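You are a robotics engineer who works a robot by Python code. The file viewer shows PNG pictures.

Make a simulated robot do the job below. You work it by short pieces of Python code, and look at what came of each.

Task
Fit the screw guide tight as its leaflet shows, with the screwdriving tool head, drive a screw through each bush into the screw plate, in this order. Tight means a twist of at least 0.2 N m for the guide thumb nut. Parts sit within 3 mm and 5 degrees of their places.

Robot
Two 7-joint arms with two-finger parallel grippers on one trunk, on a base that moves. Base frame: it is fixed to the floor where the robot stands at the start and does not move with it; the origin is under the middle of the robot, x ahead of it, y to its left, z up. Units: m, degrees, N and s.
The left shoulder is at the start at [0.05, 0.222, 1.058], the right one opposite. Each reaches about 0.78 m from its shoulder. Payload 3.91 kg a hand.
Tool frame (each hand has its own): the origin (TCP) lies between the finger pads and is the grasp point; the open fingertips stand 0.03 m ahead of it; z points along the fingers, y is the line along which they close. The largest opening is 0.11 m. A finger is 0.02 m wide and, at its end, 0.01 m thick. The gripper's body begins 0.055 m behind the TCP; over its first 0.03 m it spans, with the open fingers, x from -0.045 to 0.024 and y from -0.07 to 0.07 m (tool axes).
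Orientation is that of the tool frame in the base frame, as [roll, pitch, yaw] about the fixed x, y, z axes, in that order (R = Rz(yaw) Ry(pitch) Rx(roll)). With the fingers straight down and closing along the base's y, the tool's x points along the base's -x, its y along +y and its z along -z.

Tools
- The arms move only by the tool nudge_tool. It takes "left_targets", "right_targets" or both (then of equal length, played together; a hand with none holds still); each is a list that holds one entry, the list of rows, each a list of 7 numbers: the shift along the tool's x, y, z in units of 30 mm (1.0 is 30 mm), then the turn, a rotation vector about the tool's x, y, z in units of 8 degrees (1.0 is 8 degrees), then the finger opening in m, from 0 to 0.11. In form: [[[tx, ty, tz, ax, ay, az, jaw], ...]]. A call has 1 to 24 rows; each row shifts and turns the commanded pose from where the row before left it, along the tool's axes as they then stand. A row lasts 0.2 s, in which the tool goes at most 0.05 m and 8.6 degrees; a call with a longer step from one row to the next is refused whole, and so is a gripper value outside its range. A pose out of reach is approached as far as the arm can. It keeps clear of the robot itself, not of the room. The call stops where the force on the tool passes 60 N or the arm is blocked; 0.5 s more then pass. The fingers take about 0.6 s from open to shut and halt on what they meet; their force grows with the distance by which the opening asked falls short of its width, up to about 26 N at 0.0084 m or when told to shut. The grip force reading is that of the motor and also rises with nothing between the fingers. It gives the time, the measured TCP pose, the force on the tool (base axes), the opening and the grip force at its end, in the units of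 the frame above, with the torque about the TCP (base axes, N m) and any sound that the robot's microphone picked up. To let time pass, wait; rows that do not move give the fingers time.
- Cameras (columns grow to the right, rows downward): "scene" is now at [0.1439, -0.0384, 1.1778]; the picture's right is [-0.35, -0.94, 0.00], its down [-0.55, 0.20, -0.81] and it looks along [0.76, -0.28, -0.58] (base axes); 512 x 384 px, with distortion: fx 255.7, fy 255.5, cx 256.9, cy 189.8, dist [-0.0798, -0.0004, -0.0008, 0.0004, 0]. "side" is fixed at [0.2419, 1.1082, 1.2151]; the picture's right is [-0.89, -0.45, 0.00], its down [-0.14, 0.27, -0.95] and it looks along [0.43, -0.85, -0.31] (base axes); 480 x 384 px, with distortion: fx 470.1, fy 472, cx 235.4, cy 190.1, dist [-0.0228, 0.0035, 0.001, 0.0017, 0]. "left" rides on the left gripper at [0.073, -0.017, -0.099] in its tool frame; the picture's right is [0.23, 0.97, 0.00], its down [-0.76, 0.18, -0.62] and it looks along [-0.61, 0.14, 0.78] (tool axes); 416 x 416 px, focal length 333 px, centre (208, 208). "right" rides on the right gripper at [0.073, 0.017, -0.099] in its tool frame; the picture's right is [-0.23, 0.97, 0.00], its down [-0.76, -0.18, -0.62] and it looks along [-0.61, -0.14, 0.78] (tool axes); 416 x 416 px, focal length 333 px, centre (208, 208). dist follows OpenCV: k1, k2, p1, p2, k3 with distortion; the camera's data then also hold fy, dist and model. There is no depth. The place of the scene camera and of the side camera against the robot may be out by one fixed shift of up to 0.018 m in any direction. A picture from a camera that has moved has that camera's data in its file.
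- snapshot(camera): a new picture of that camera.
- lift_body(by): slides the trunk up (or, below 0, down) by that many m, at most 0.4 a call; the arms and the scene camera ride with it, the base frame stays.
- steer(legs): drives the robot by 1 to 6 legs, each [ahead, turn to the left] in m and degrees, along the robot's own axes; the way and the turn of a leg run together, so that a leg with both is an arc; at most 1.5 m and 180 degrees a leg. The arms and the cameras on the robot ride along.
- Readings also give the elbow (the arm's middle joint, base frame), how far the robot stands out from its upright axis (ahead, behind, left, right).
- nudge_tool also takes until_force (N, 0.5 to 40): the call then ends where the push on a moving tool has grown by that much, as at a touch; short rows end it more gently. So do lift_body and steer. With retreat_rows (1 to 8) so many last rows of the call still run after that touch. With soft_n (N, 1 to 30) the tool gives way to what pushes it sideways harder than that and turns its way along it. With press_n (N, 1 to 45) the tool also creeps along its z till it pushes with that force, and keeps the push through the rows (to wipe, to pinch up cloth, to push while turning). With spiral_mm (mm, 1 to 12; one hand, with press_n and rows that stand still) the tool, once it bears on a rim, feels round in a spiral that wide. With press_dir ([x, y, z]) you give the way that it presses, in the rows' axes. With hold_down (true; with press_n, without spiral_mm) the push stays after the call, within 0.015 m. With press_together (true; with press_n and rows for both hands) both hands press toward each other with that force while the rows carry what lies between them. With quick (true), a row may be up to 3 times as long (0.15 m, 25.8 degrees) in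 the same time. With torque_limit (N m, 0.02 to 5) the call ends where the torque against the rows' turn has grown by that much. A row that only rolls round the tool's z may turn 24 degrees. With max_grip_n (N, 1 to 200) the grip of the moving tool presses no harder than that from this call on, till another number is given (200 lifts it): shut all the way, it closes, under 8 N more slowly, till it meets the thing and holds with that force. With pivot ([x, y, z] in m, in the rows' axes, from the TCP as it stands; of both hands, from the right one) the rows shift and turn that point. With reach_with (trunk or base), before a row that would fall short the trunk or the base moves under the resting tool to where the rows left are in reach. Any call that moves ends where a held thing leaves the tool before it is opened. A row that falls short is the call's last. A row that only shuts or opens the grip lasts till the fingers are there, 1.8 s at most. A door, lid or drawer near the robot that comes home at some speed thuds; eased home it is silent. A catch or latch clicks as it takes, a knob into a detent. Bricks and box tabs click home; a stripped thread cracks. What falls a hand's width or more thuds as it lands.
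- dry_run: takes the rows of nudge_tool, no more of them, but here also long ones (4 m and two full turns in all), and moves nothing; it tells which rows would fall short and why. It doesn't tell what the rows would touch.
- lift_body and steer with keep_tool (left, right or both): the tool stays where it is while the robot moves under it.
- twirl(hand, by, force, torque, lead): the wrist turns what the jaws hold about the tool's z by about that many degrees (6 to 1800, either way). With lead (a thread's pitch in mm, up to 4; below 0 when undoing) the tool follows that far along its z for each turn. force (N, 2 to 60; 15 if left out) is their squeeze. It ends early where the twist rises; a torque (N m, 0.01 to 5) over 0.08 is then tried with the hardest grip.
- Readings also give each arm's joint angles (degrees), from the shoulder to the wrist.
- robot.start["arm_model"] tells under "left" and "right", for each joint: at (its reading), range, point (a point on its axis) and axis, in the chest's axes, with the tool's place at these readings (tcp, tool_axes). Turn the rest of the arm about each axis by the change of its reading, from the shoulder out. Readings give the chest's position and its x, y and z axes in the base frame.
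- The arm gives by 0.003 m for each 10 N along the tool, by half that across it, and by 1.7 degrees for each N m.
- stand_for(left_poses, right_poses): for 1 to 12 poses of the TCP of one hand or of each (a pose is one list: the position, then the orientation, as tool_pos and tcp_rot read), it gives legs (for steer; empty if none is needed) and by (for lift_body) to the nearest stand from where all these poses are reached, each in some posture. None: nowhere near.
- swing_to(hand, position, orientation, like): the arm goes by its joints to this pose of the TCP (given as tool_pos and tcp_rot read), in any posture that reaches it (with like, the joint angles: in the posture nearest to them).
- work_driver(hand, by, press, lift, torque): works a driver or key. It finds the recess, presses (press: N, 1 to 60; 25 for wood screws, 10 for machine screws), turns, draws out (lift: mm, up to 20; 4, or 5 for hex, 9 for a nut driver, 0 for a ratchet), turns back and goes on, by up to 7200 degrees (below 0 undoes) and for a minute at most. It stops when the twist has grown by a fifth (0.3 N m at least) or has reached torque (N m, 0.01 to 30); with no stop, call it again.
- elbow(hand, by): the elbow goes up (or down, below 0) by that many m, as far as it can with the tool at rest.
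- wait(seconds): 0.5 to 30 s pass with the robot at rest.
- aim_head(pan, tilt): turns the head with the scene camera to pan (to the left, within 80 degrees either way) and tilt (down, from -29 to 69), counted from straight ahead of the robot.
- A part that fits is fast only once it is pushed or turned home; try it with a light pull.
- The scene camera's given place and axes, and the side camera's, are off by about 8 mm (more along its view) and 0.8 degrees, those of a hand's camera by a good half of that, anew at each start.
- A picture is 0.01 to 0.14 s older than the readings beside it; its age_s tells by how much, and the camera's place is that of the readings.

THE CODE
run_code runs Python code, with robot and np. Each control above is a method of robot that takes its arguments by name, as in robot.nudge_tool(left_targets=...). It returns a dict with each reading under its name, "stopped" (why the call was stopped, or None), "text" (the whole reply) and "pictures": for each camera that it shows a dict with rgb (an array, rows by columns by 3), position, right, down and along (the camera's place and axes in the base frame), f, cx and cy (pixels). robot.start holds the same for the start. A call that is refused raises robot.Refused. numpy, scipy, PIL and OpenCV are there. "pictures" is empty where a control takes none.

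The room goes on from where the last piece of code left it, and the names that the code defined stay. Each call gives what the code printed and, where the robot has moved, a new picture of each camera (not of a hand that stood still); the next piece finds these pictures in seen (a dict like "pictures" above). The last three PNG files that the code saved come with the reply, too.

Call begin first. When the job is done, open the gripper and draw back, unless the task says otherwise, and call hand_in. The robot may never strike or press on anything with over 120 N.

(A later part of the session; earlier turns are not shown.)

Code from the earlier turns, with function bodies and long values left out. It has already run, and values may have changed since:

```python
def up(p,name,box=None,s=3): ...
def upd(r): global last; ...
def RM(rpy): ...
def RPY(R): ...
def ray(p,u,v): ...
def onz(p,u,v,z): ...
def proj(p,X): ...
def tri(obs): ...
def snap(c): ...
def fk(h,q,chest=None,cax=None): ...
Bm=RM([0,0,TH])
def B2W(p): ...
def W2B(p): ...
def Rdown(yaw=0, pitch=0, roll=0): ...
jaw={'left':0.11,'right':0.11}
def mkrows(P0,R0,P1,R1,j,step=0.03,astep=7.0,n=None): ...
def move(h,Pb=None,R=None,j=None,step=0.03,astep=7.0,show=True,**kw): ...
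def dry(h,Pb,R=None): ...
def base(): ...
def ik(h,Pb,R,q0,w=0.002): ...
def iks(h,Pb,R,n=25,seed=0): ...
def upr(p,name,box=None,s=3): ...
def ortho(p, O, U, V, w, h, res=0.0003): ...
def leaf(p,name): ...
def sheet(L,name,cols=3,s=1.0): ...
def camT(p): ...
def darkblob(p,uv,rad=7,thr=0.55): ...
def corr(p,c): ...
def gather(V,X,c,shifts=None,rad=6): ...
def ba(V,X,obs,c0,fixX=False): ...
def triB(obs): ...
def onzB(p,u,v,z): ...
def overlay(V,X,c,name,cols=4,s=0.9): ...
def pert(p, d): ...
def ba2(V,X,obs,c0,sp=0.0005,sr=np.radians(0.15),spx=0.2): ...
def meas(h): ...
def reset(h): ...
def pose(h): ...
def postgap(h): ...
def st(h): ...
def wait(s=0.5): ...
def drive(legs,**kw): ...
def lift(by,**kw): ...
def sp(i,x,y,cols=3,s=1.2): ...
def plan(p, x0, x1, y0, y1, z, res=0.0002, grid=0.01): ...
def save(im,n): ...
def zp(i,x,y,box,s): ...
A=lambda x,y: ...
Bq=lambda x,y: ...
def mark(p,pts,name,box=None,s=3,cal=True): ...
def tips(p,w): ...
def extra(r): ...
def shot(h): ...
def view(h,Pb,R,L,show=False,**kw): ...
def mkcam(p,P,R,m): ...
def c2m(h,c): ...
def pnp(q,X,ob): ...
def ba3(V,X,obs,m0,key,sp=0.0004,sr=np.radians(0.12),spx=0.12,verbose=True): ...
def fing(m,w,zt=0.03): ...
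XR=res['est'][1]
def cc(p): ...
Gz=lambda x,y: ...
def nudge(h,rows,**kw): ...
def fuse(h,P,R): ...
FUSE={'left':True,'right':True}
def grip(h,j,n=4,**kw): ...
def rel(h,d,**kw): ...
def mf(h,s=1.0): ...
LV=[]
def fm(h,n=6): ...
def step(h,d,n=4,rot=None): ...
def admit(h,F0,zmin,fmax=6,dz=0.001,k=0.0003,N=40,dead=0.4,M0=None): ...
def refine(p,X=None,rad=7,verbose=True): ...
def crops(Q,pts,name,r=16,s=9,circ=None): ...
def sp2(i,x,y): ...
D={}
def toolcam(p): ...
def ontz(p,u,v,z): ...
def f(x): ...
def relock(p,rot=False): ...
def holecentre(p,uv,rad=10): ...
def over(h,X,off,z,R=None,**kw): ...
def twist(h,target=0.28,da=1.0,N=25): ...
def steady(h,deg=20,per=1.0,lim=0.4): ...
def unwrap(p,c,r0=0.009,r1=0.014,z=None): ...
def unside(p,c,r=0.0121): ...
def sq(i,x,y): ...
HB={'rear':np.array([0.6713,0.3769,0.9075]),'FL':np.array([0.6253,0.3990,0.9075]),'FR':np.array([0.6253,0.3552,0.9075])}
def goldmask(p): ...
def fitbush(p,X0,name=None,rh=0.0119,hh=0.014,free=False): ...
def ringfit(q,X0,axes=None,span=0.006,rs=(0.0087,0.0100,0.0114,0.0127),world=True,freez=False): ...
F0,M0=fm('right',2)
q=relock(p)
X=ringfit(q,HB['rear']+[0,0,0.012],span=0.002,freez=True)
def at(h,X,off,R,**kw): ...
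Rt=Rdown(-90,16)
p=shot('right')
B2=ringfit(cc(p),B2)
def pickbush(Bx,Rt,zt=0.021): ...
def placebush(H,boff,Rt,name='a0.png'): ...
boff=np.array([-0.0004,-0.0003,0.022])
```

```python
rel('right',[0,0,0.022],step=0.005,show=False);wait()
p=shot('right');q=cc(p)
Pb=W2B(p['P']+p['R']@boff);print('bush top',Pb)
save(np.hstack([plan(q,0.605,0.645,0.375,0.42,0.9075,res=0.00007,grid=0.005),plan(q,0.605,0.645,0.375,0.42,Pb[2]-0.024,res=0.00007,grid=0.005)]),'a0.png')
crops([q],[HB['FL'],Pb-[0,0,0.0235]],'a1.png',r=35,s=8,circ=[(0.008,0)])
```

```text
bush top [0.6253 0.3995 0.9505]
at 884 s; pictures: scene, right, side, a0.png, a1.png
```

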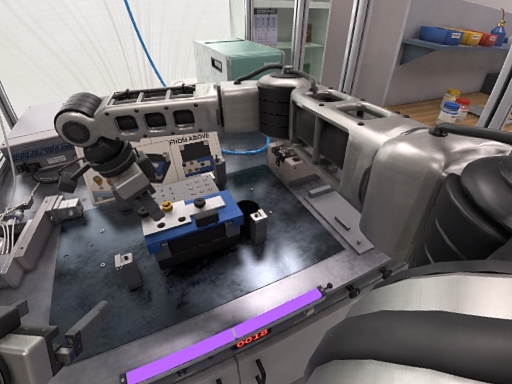

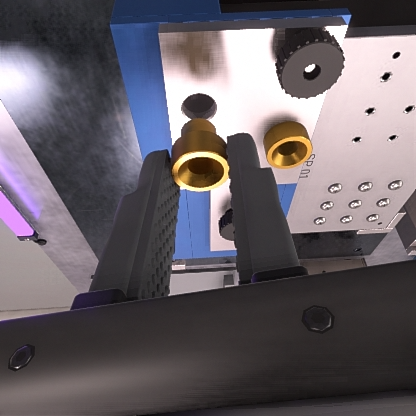

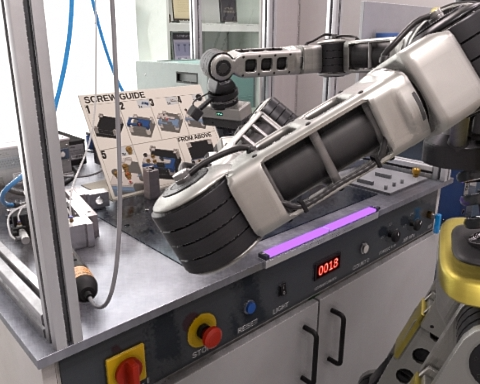

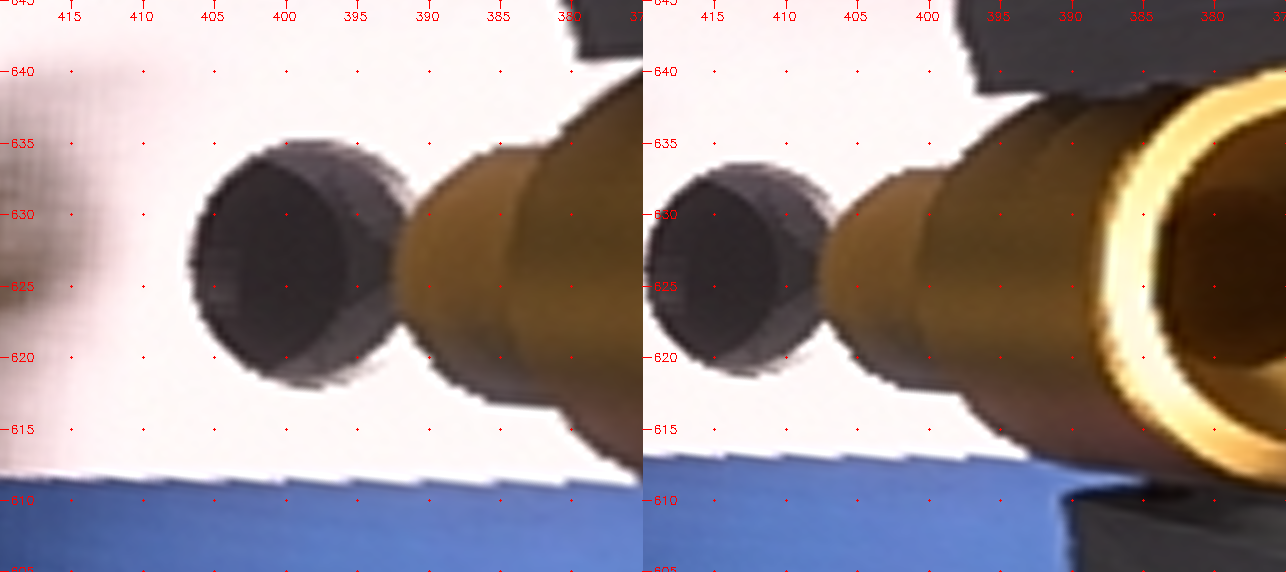

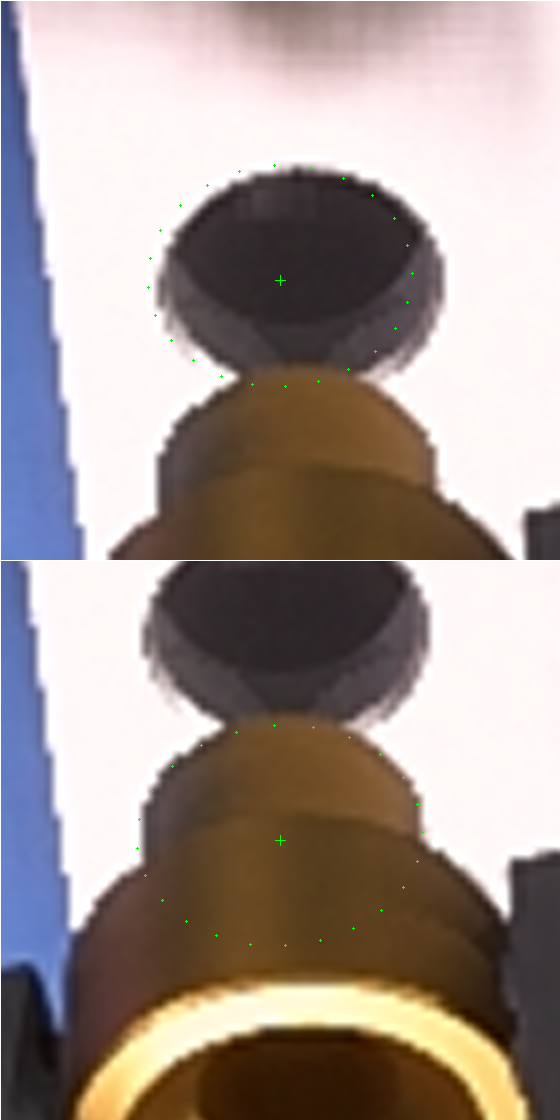

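```python
rel('right',[0.0011,-0.0013,-0.017],step=0.005,show=False)
F0,M0=fm('right',4);z=W2B(pose('right')[0])[2]
F=admit('right',F0,z-0.019,M0=M0,fmax=4,dz=0.001,dead=0.6)
```

```text
[0.6254 0.4045 0.9545] [-0.1 -0.6 -0.3] [ 0.04  0.02 -0.02]
[0.6254 0.4045 0.9535] [ 0.3 -0.4 -0.2] [ 0.01  0.01 -0.02]
[0.6254 0.4045 0.9525] [ 0.3 -0.3  0.2] [0.04 0.01 0.  ]
[0.6254 0.4045 0.9515] [ 0.  -0.2 -0. ] [0.01 0.03 0.03]
[0.6254 0.4045 0.9505] [-0.4 -1.1  1.7] [-0.    0.01  0.  ]
[0.6254 0.4042 0.9495] [ 0.  -1.7  2.9] [-0.08  0.02  0.  ]
[0.6254 0.4037 0.9485] [ 0.  -2.5  4.5] [-0.06  0.01  0.02]
[0.6254 0.4029 0.9485] [-0.5 -0.5 -0.4] [ 0.01  0.06 -0.  ]
[0.6254 0.4029 0.9475] [-0.5 -0.1  0.3] [ 0.    0.02 -0.04]
[0.6254 0.4029 0.9465] [-0.1 -0.2  0.2] [ 0.05  0.01 -0.  ]
[0.6254 0.4029 0.9455] [-0.1 -0.2  0.2] [-0.01 -0.03  0.  ]
[0.6254 0.4029 0.9445] [ 0.1 -0.5  0.5] [-0.    0.   -0.01]
[0.6254 0.4029 0.9435] [ 0.1 -0.5 -0. ] [ 0.   -0.04  0.02]
[0.6254 0.4029 0.9425] [ 0.2 -0.1  0. ] [-0.03  0.    0.02]
[0.6254 0.4029 0.9415] [-0.4 -0.2 -0.1] [ 0.05  0.02 -0.02]
[0.6254 0.4029 0.9405] [-0.  -0.5  0. ] [0.03 0.01 0.02]
[0.6254 0.4029 0.9395] [ 0.  -0.4  1.7] [ 0.02 -0.02  0.  ]
[0.6254 0.4029 0.9385] [-0.1 -0.7  3.4] [ 0.02  0.01 -0.  ]
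[0.6254 0.4027 0.9375] [-0.3 -1.7  6.8] [-0.06 -0.    0.02]
[0.6254 0.4022 0.9375] [-0.4 -1.5  7.1] [-0.03  0.05  0.06]
at 909 s; pictures: scene, right, side
```

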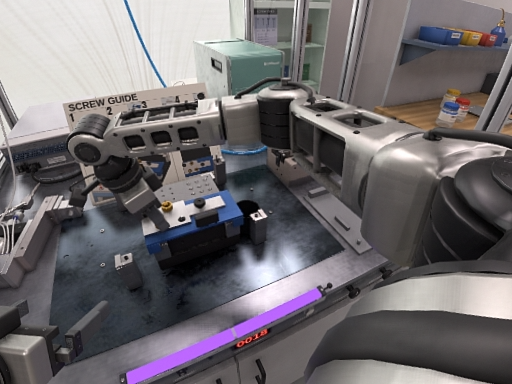

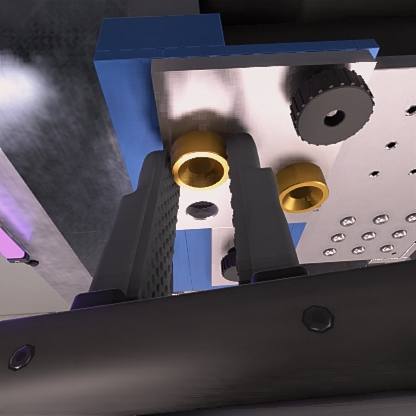

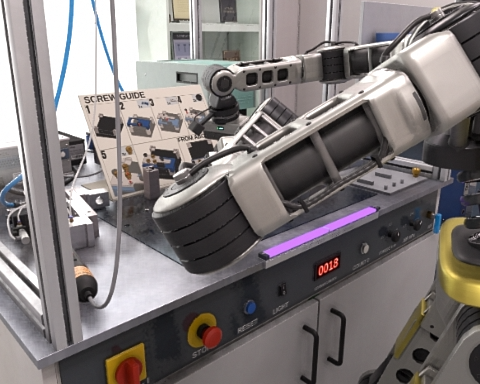

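```python
rel('right',[0,0.0005,0.002],show=False)
grip('right',0.034)
rel('right',[0,0.005,0.04],step=0.01,show=False);wait()
p=shot('right');q=relock(p)
up(p,'a0.png',box=(100,0,416,200),s=3)
FUSE['right']=True
move('right',[0.6,0.3,1.02],Rdown(-90,16),j=0.04,show=False)
B3=D['b3']+[0.0,-0.002,0.001]
Rt=Rdown(-90,22)
at('right',B3+[0,0.05,0.12],[0,0,0.02],Rt)
at('right',B3+[0,0.01,0.035],[0,0,0.02],Rt,step=0.012,until_force=4)
wait();p=shot('right')
B3=ringfit(cc(p),B3)
crops([cc(p)],[B3],'a1.png',r=45,s=5,circ=[(0.012,0),(0.0094,0),(0.012,-0.012)])
```

```text
right B [0.6254 0.4027 0.9395] meas-est [0.3 0.5 1.6] z [ 0.057 -0.27  -0.961] yaw -78.00 F [ 0.3 -0.7  0.2] M [ 0.02 -0.03  0.04] w 0.034 gf 0.0 q [81, 35, -89, 83, 75, -99, 149] gap 0.434 stop None
refine n 5 dP [-0.06  0.25 -0.48] dR [-0.06  0.06  0.03]
right B [ 0.4687 -0.1459  0.9708] meas-est [-0.1  0.1  1. ] z [ 0.    -0.375 -0.927] yaw -89.98 F [-0.4 -0.5  0.4] M [ 0.    0.   -0.01] w 0.0402 gf 0.0 q [83, 124, -96, 102, 68, -79, 97] gap 0.165 stop None
right B [ 0.4688 -0.1858  0.8858] meas-est [0.9 0.6 0.9] z [ 0.    -0.375 -0.927] yaw -89.97 F [0.4 0.4 0.1] M [0.01 0.   0.02] w 0.0402 gf 0.0 q [84, 117, -113, 89, 68, -62, 96] gap 0.128 stop None
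ring [ 0.4675 -0.2007  0.8322] score 114 227
at 922 s; pictures: scene, right, side, a0.png, a1.png
```

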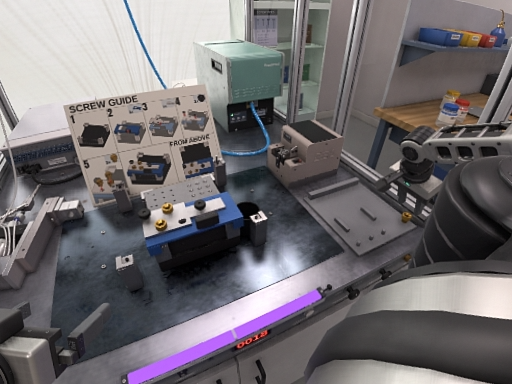

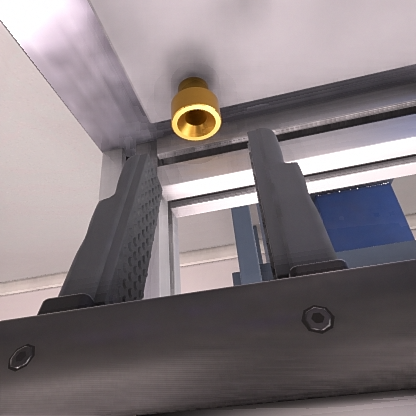

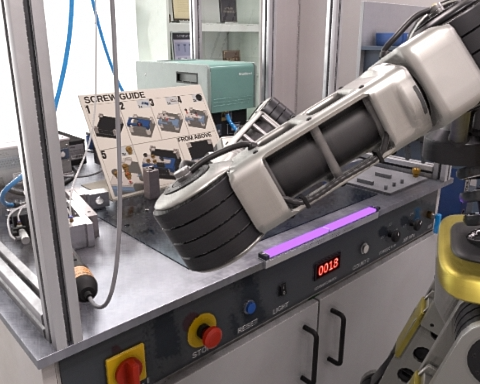

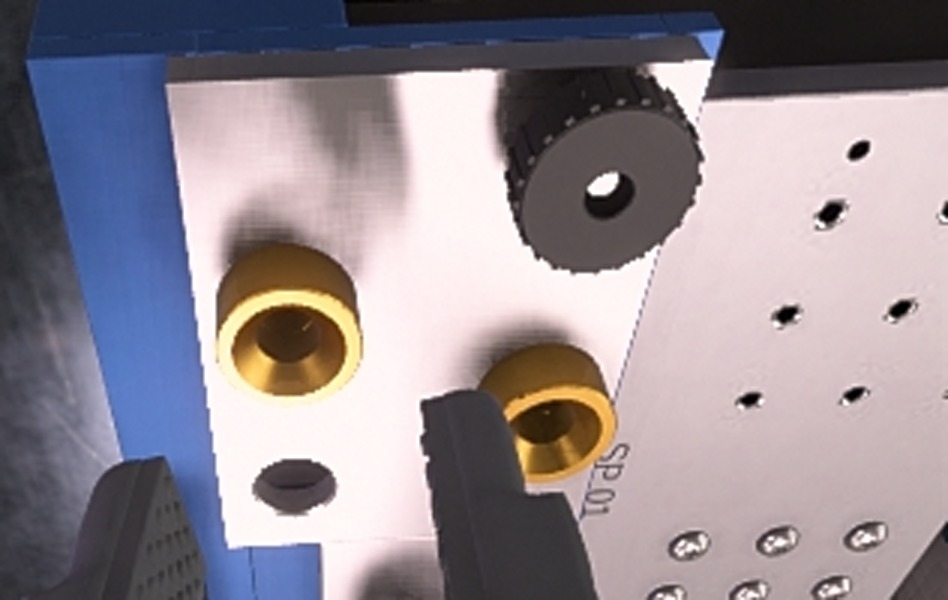

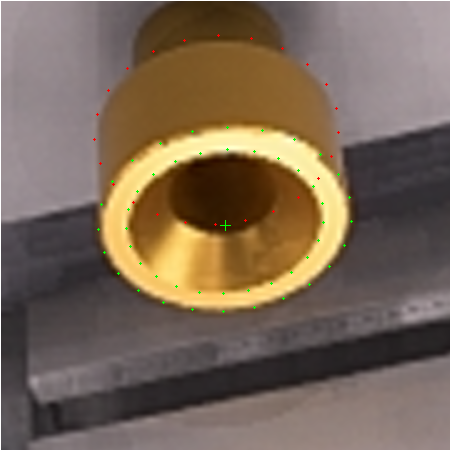

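```python
boff=pickbush(B3,Rt,zt=0.0215)
if boff is not None:
    FUSE['right']=True
    P=W2B(pose('right')[0])
    move('right',[P[0],P[1]+0.05,1.0],step=0.02,show=False)
    Rp=Rdown(-78,22);H=HB['FR']
    at('right',H+[0,0,0.08],boff,Rp,step=0.025,show=False)
    FUSE['right']=False
    wait();p=shot('right');q=relock(p,rot=True)
    at('right',H+[0,0,0.044],boff,Rp,step=0.01)
    wait();p=shot('right');q=cc(p);refine(p)
    Pb=W2B(p['P']+p['R']@boff);print('bush top',Pb)
    save(np.hstack([plan(q,0.605,0.645,0.331,0.376,0.9075,res=0.00007,grid=0.005),plan(q,0.605,0.645,0.331,0.376,Pb[2]-0.024,res=0.00007,grid=0.005)]),'a1.png')
```

```text
ring [ 0.4677 -0.2003  0.8322] score 120 256
right B [ 0.4677 -0.1922  0.8521] meas-est [0.8 1.3 1.6] z [ 0.    -0.375 -0.927] yaw -90.00 F [0.6 0.1 0. ] M [ 0.    0.   -0.05] w 0.034 gf 0.1 q [84, 114, -119, 84, 69, -56, 97] gap 0.122 stop None
ring [-0.0022 -0.0012  0.0258] score 118 304
right B [ 0.4677 -0.1922  0.8521] meas-est [ 0.6 -0.1  2. ] z [ 0.    -0.375 -0.927] yaw -90.00 F [ 1.1 -0.1  0.4] M [0.02 0.01 0.01] w 0.0231 gf 17.4 q [84, 114, -118, 85, 69, -56, 97] gap 0.122 stop None
(array([-0.14, -0.05,  0.08]), array([ 0.002, -0.005,  0.005]))
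right B [ 0.4677 -0.1922  0.8821] meas-est [-0.7  0.4  0.8] z [ 0.    -0.375 -0.927] yaw -90.00 F [ 0.4  0.1 -0.6] M [ 0.04 -0.01 -0.05] w 0.0231 gf 17.1 q [82, 117, -112, 88, 70, -61, 95] gap 0.122 stop None
ring [-0.0004  0.0003  0.0217] score 94 170
ring [-0.0027 -0.0004  0.0258] score 94 224
few 2
right B [0.6232 0.3634 0.9714] meas-est [ 1.2 -0.8  1.6] z [ 0.078 -0.366 -0.927] yaw -78.00 F [-0.1  0.5 -0.8] M [-0.01  0.02  0.  ] w 0.0231 gf 17.3 q [85, 40, -91, 88, 75, -104, 150] gap 0.41 stop None
few 1
bush top [0.6253 0.3552 0.9515]
at 938 s; pictures: scene, right, side, a0.png, a1.png
```

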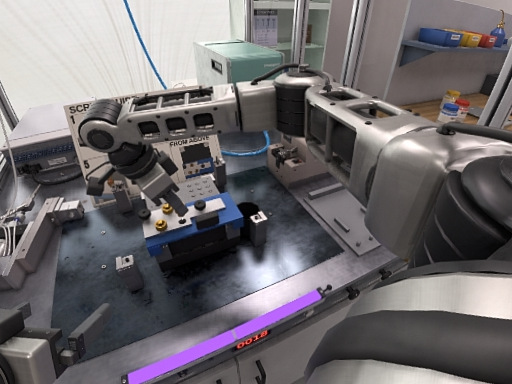

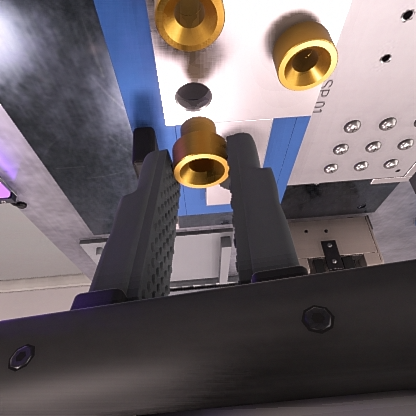

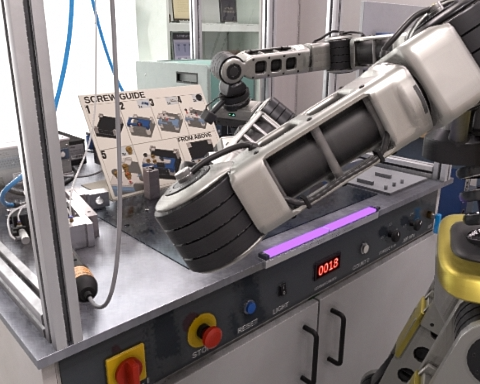

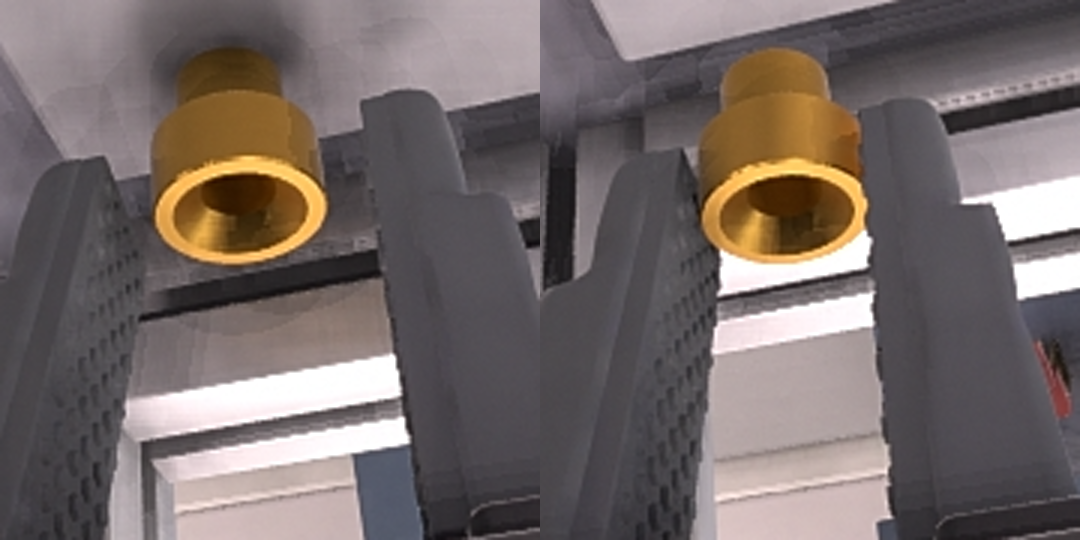

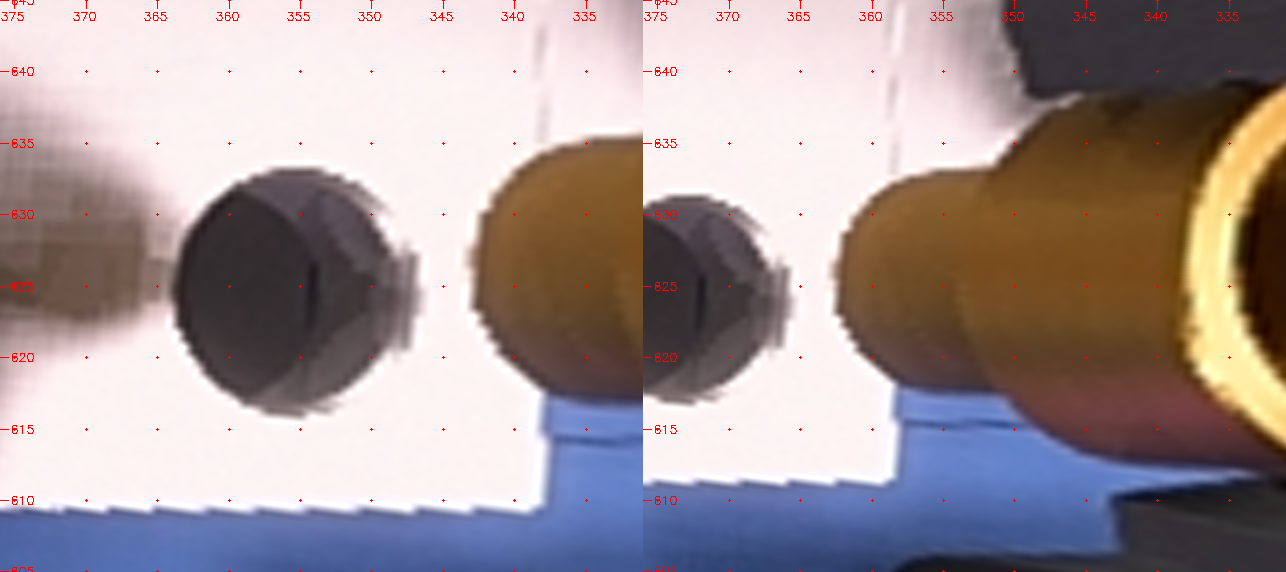

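```python
rel('right',[-0.0006,0.0005,-0.012],step=0.004)
view('left',[0.515,0.39,0.965],Rdown(-15,50),LV,show=True)
pl=LV[-1];upr(pl,'a0.png',box=(80,60,280,200),s=7)
p=shot('right');up(p,'a1.png',box=(140,80,270,200),s=5)
```

```text
right B [0.6226 0.3639 0.9594] meas-est [1.7 0.2 1. ] z [ 0.078 -0.366 -0.927] yaw -78.00 F [-0.1 -0.3 -0.6] M [ 0.   -0.01  0.02] w 0.0231 gf 17.2 q [84, 40, -91, 88, 74, -103, 150] gap 0.412 stop None
left B [0.5151 0.3898 0.9649] meas-est [ 0.8 -1.6 -0.6] z [ 0.74  -0.198 -0.643] yaw -14.97 F [-0.2 -0.9 -0.1] M [-0.    0.01  0.03] w 0.1098 gf 0.1 q [58, -5, -84, 97, -163, 74, -120] gap 0.235 stop None
at 941 s; pictures: scene, right, left, side, a0.png, a1.png
```

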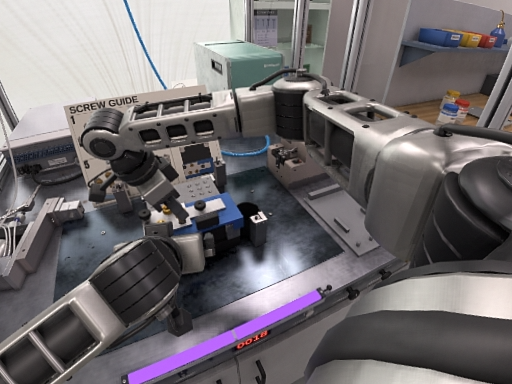

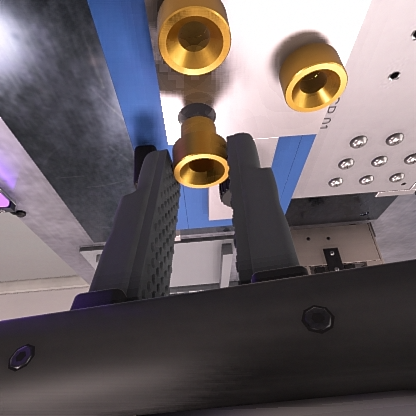

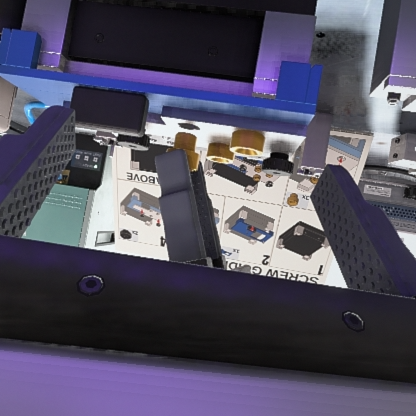

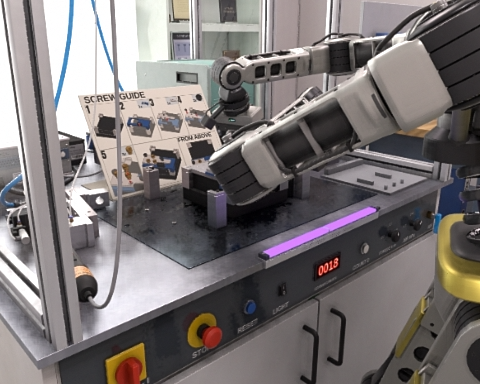

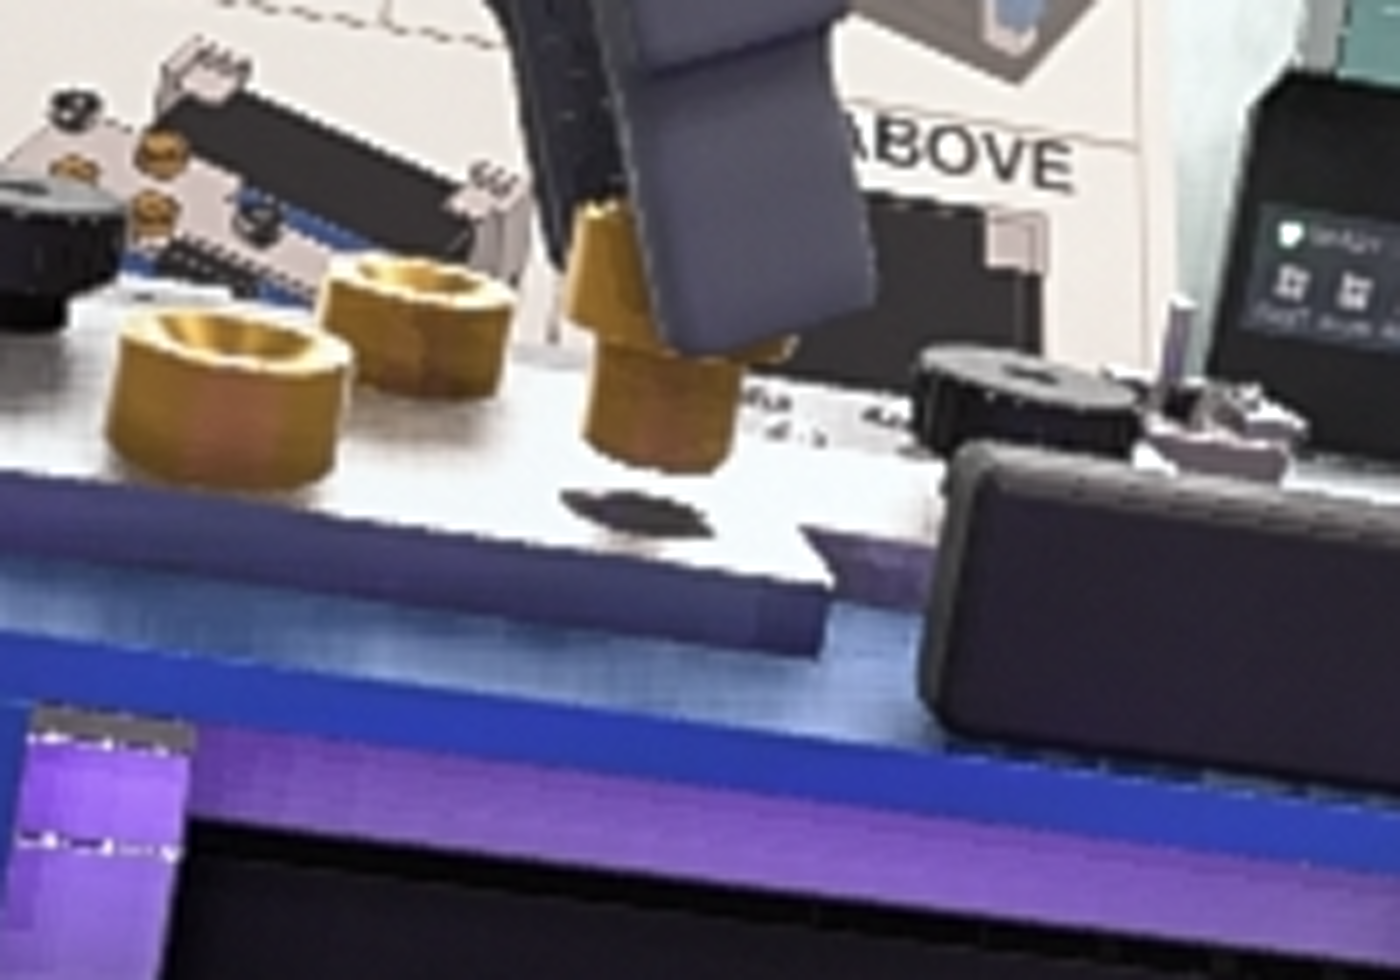

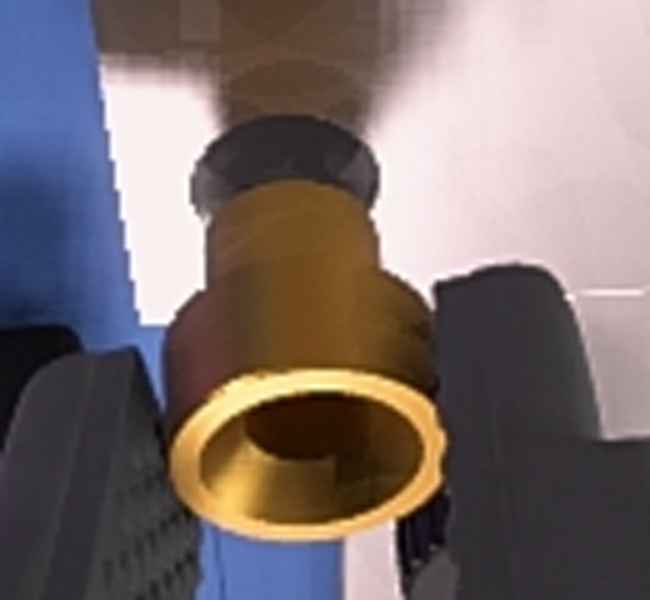

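```python
rel('right',[0,0.0013,-0.004],step=0.004)
F0,M0=fm('right',4);z=W2B(pose('right')[0])[2]
F=admit('right',F0,z-0.019,M0=M0,fmax=3,dz=0.001,dead=0.6)
pl=shot('left');upr(pl,'a0.png',box=(130,90,280,180),s=7)
```

```text
right B [0.6226 0.3652 0.9554] meas-est [1.4 0.2 1.8] z [ 0.078 -0.366 -0.927] yaw -78.00 F [ 0.4  0.  -0.9] M [-0.05 -0.02 -0.02] w 0.0231 gf 17.4 q [83, 40, -92, 87, 74, -102, 150] gap 0.413 stop None
[0.6226 0.3652 0.9554] [-0.  -0.1  0. ] [-0.02 -0.01 -0.01]
[0.6226 0.3652 0.9544] [0.3 0.1 0.1] [-0.02  0.    0.  ]
[0.6226 0.3652 0.9534] [ 0.1  0.2 -0.1] [-0.04 -0.04  0.04]
[0.6226 0.3652 0.9524] [-0.1 -0.5  0.8] [-0.05 -0.01  0.04]
[0.6226 0.3652 0.9514] [ 0.6 -1.   2.4] [-0.05  0.01  0.  ]
[0.6226 0.3649 0.9504] [ 0.7 -1.3  3.1] [-0.08 -0.05 -0.  ]
[0.6228 0.3645 0.9504] [ 0.6 -1.1  3.1] [-0.06 -0.02 -0.  ]
at 952 s; pictures: scene, right, side, a0.png
```

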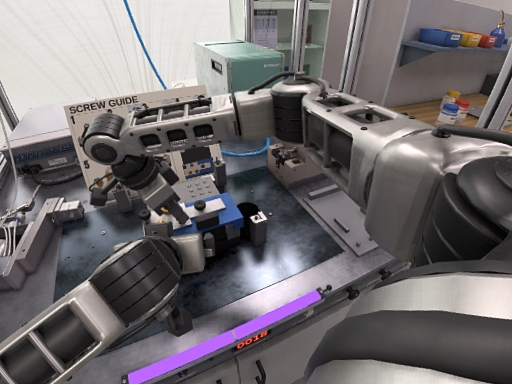

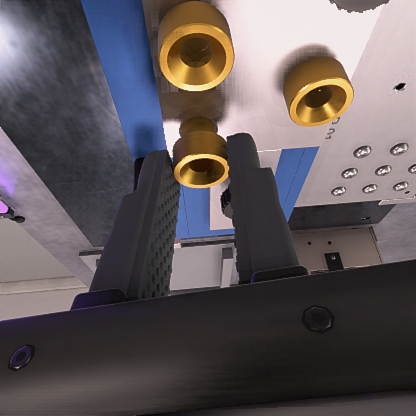

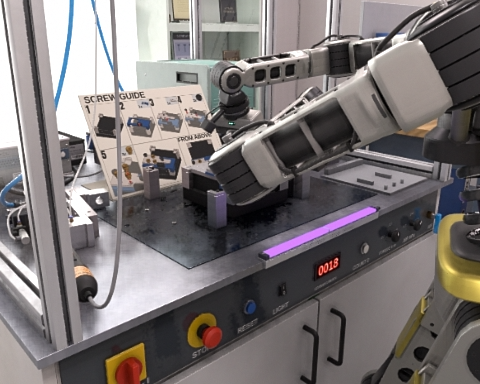

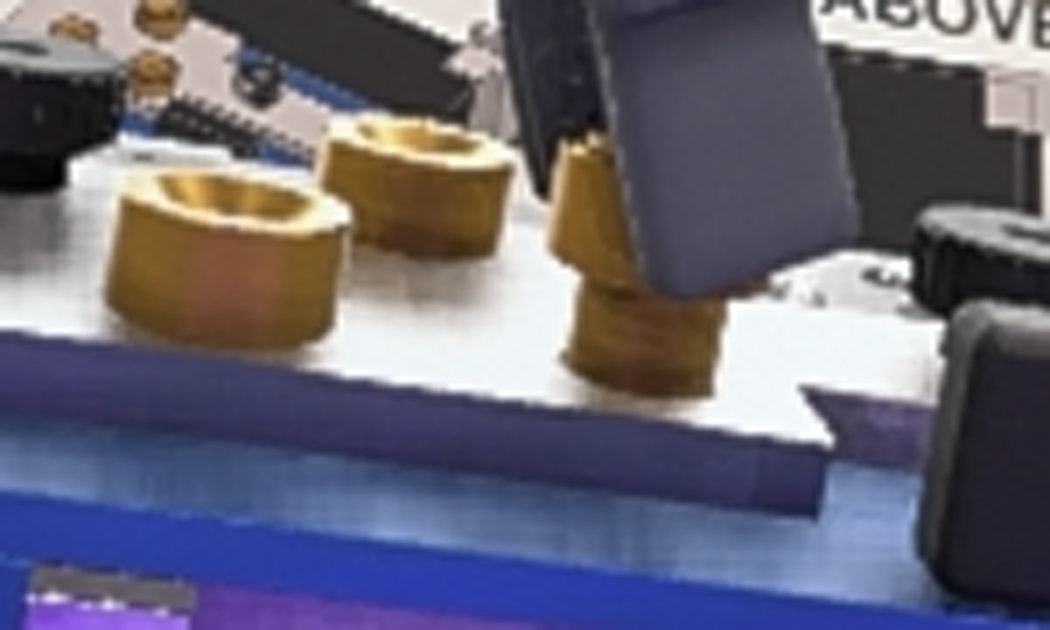

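```python
rel('right',[0,0,0.004],show=False)
rel('right',[0.0009,0.0005,0],show=False)
F=admit('right',F0,0.936,M0=M0,fmax=3,dz=0.001,dead=1.2)
pl=shot('left');upr(pl,'a0.png',box=(130,90,280,180),s=7)
```

```text
[0.6237 0.365  0.9544] [ 0.   0.5 -0. ] [ 0.01  0.01 -0.02]
[0.6237 0.365  0.9534] [ 0.1  0.1 -0.1] [-0.04  0.02  0.02]
[0.6237 0.365  0.9524] [0.2 0.1 0.5] [-0.01  0.02 -0.  ]
[0.6237 0.365  0.9514] [-0.6 -0.7  2.1] [-0.06 -0.03  0.  ]
[0.6237 0.365  0.9504] [-1.8 -2.2  5.1] [-0.18  0.03  0.02]
[0.6232 0.3644 0.9504] [-1.  -1.5  4. ] [-0.09  0.05 -0.02]
at 960 s; pictures: scene, side, a0.png
```

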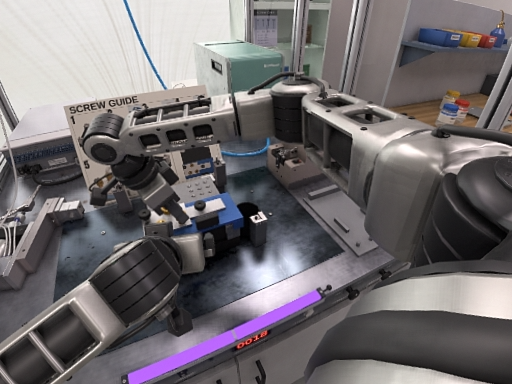

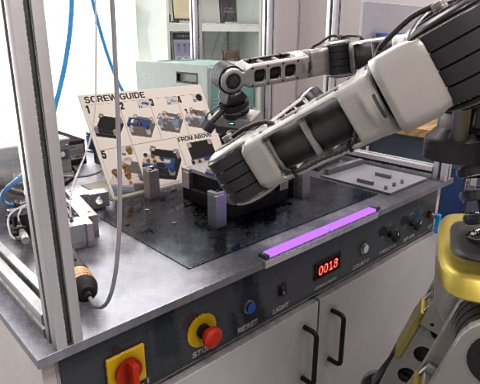

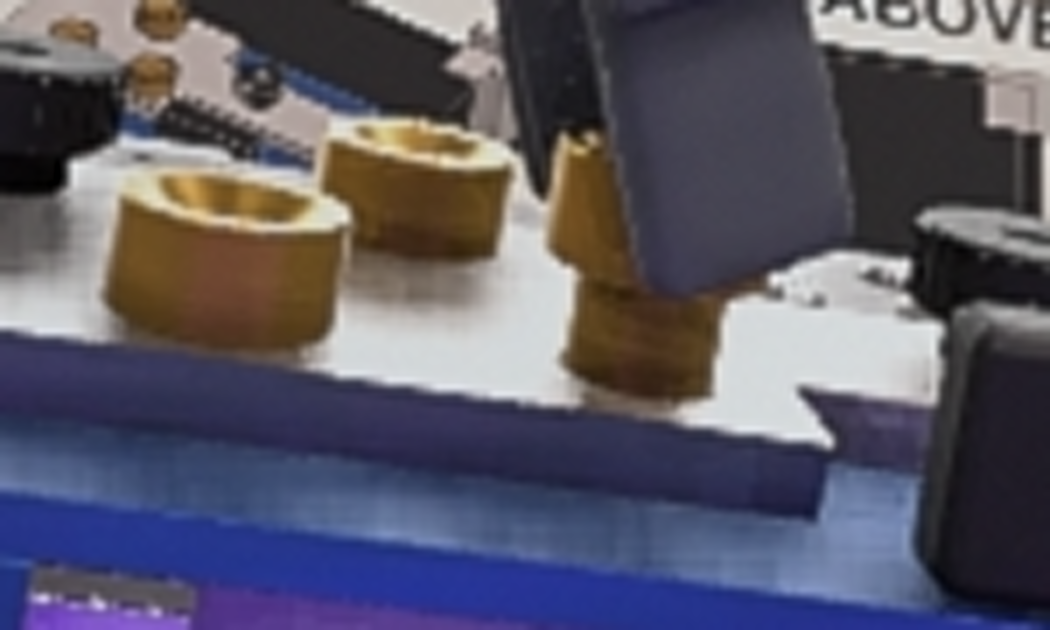

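```python
d=np.array([-0.0003,-0.0005,0])
for i in range(8):
    F,M,r=step('right',d);F=F-F0;print(W2B(pose('right')[0]),F.round(1))
    if F[2]<1.2: break
    d=np.array([np.clip(F[0]*0.0002,-0.0003,0.0003),-0.0005 if F[1]<-0.3 else (0.0003 if F[1]>0.3 else 0),0])
if F[2]<1.2: F=admit('right',F0,0.936,M0=M0,fmax=3.5,dz=0.001,dead=0.7)
pl=shot('left');upr(pl,'a0.png',box=(130,90,280,180),s=7)
```

```text
[0.6229 0.3639 0.9504] [-1.6 -0.4  0.9]
[0.6229 0.3639 0.9504] [-2.6  0.9 -0.4] [ 0.01  0.09 -0.02]
[0.6222 0.3642 0.9494] [ 0.9 -0.   0.4] [-0.   -0.09  0.  ]
[0.6224 0.3642 0.9484] [ 0.6 -0.2  0.2] [-0.08 -0.03  0.  ]
[0.6224 0.3642 0.9474] [ 0.1  0.4 -0.1] [-0.04  0.03 -0.  ]
[0.6224 0.3642 0.9464] [ 0.2  0.2 -0. ] [0.01 0.02 0.02]
[0.6224 0.3642 0.9454] [ 0.  -0.1 -0.1] [-0.04  0.02  0.04]
[0.6224 0.3642 0.9444] [-0.1  0.1  0.1] [-0.05 -0.05 -0.02]
[0.6224 0.3642 0.9434] [0.2 0.  0.1] [-0.03  0.01 -0.03]
[0.6224 0.3642 0.9424] [-0.1  0.1  0. ] [-0.02 -0.02 -0.01]
[0.6224 0.3642 0.9414] [-0.1 -0.   0. ] [-0.03 -0.01  0.02]
[0.6224 0.3642 0.9404] [0.1 0.3 0.4] [-0.    0.    0.02]
[0.6224 0.3642 0.9394] [0.1 0.  2.6] [-0.02  0.02 -0.01]
[0.6224 0.3642 0.9384] [ 0.2 -0.5  5.1] [-0.06 -0.01  0.  ]
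at 975 s; pictures: scene, right, side, a0.png
```

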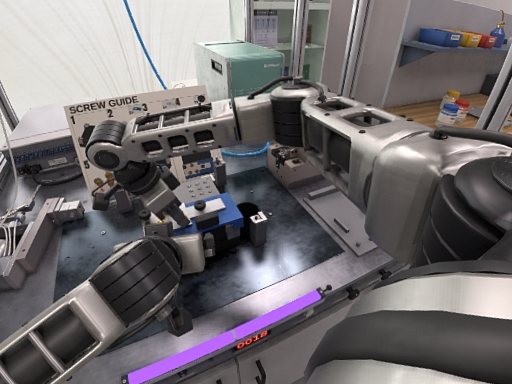

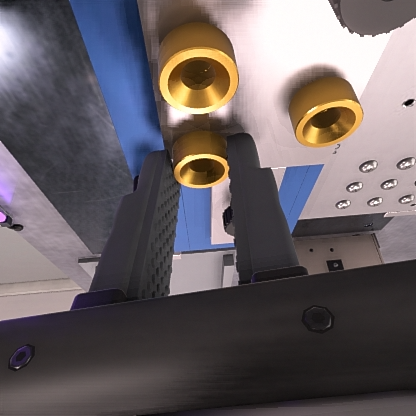

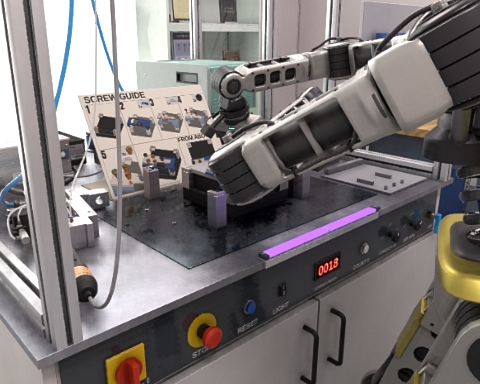

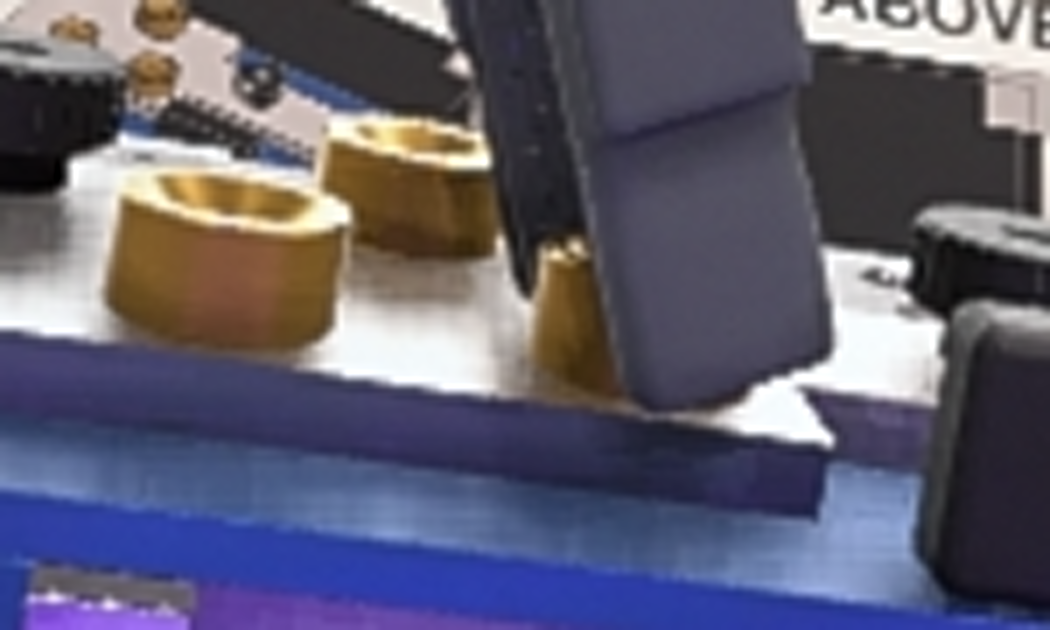

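```python
rel('right',[0,0.0,0.0015],show=False)
grip('right',0.034)
rel('right',[0,0.004,0.05],step=0.01,show=False)
pl=shot('left');upr(pl,'a0.png',box=(60,50,330,190),s=5)
FUSE['right']=True
move('left',[0.42,0.60,1.0],Rdown(-22,55),show=False)
jaw['right']=0.11
BV=[]
for Pb,R in [([0.66,0.40,1.01],Rdown(-80,0)),([0.66,0.375,1.02],Rdown(0,0)),([0.66,0.34,1.01],Rdown(90,0)),([0.69,0.375,1.03],Rdown(0,0))]:
    view('right',Pb,R,BV)
T=[refine(p)[0] for p in BV]
crops(T,[h+[0,0,0.012] for h in HB.values()],'a1.png',r=36,s=5,circ=[(0.0118,0),(0.0094,0)])
```

```text
right B [0.6224 0.3642 0.9399] meas-est [ 1.  -0.8  1.5] z [ 0.078 -0.366 -0.927] yaw -78.00 F [0.  0.4 0.5] M [ 0.02 -0.    0.  ] w 0.034 gf 0.1 q [81, 39, -92, 87, 73, -101, 150] gap 0.413 stop None
refine n 5 dP [ 1.09 -0.63  0.63] dR [-0.01 -0.07  0.04]
refine n 9 dP [ 0.35 -0.21  0.42] dR [ 0.04  0.01 -0.07]
refine n 7 dP [0.45 0.09 0.83] dR [ 0.07  0.02 -0.05]
refine n 9 dP [-0.61  0.07  0.48] dR [-0.01  0.04  0.15]
at 993 s; pictures: scene, right, left, side, a0.png, a1.png
```

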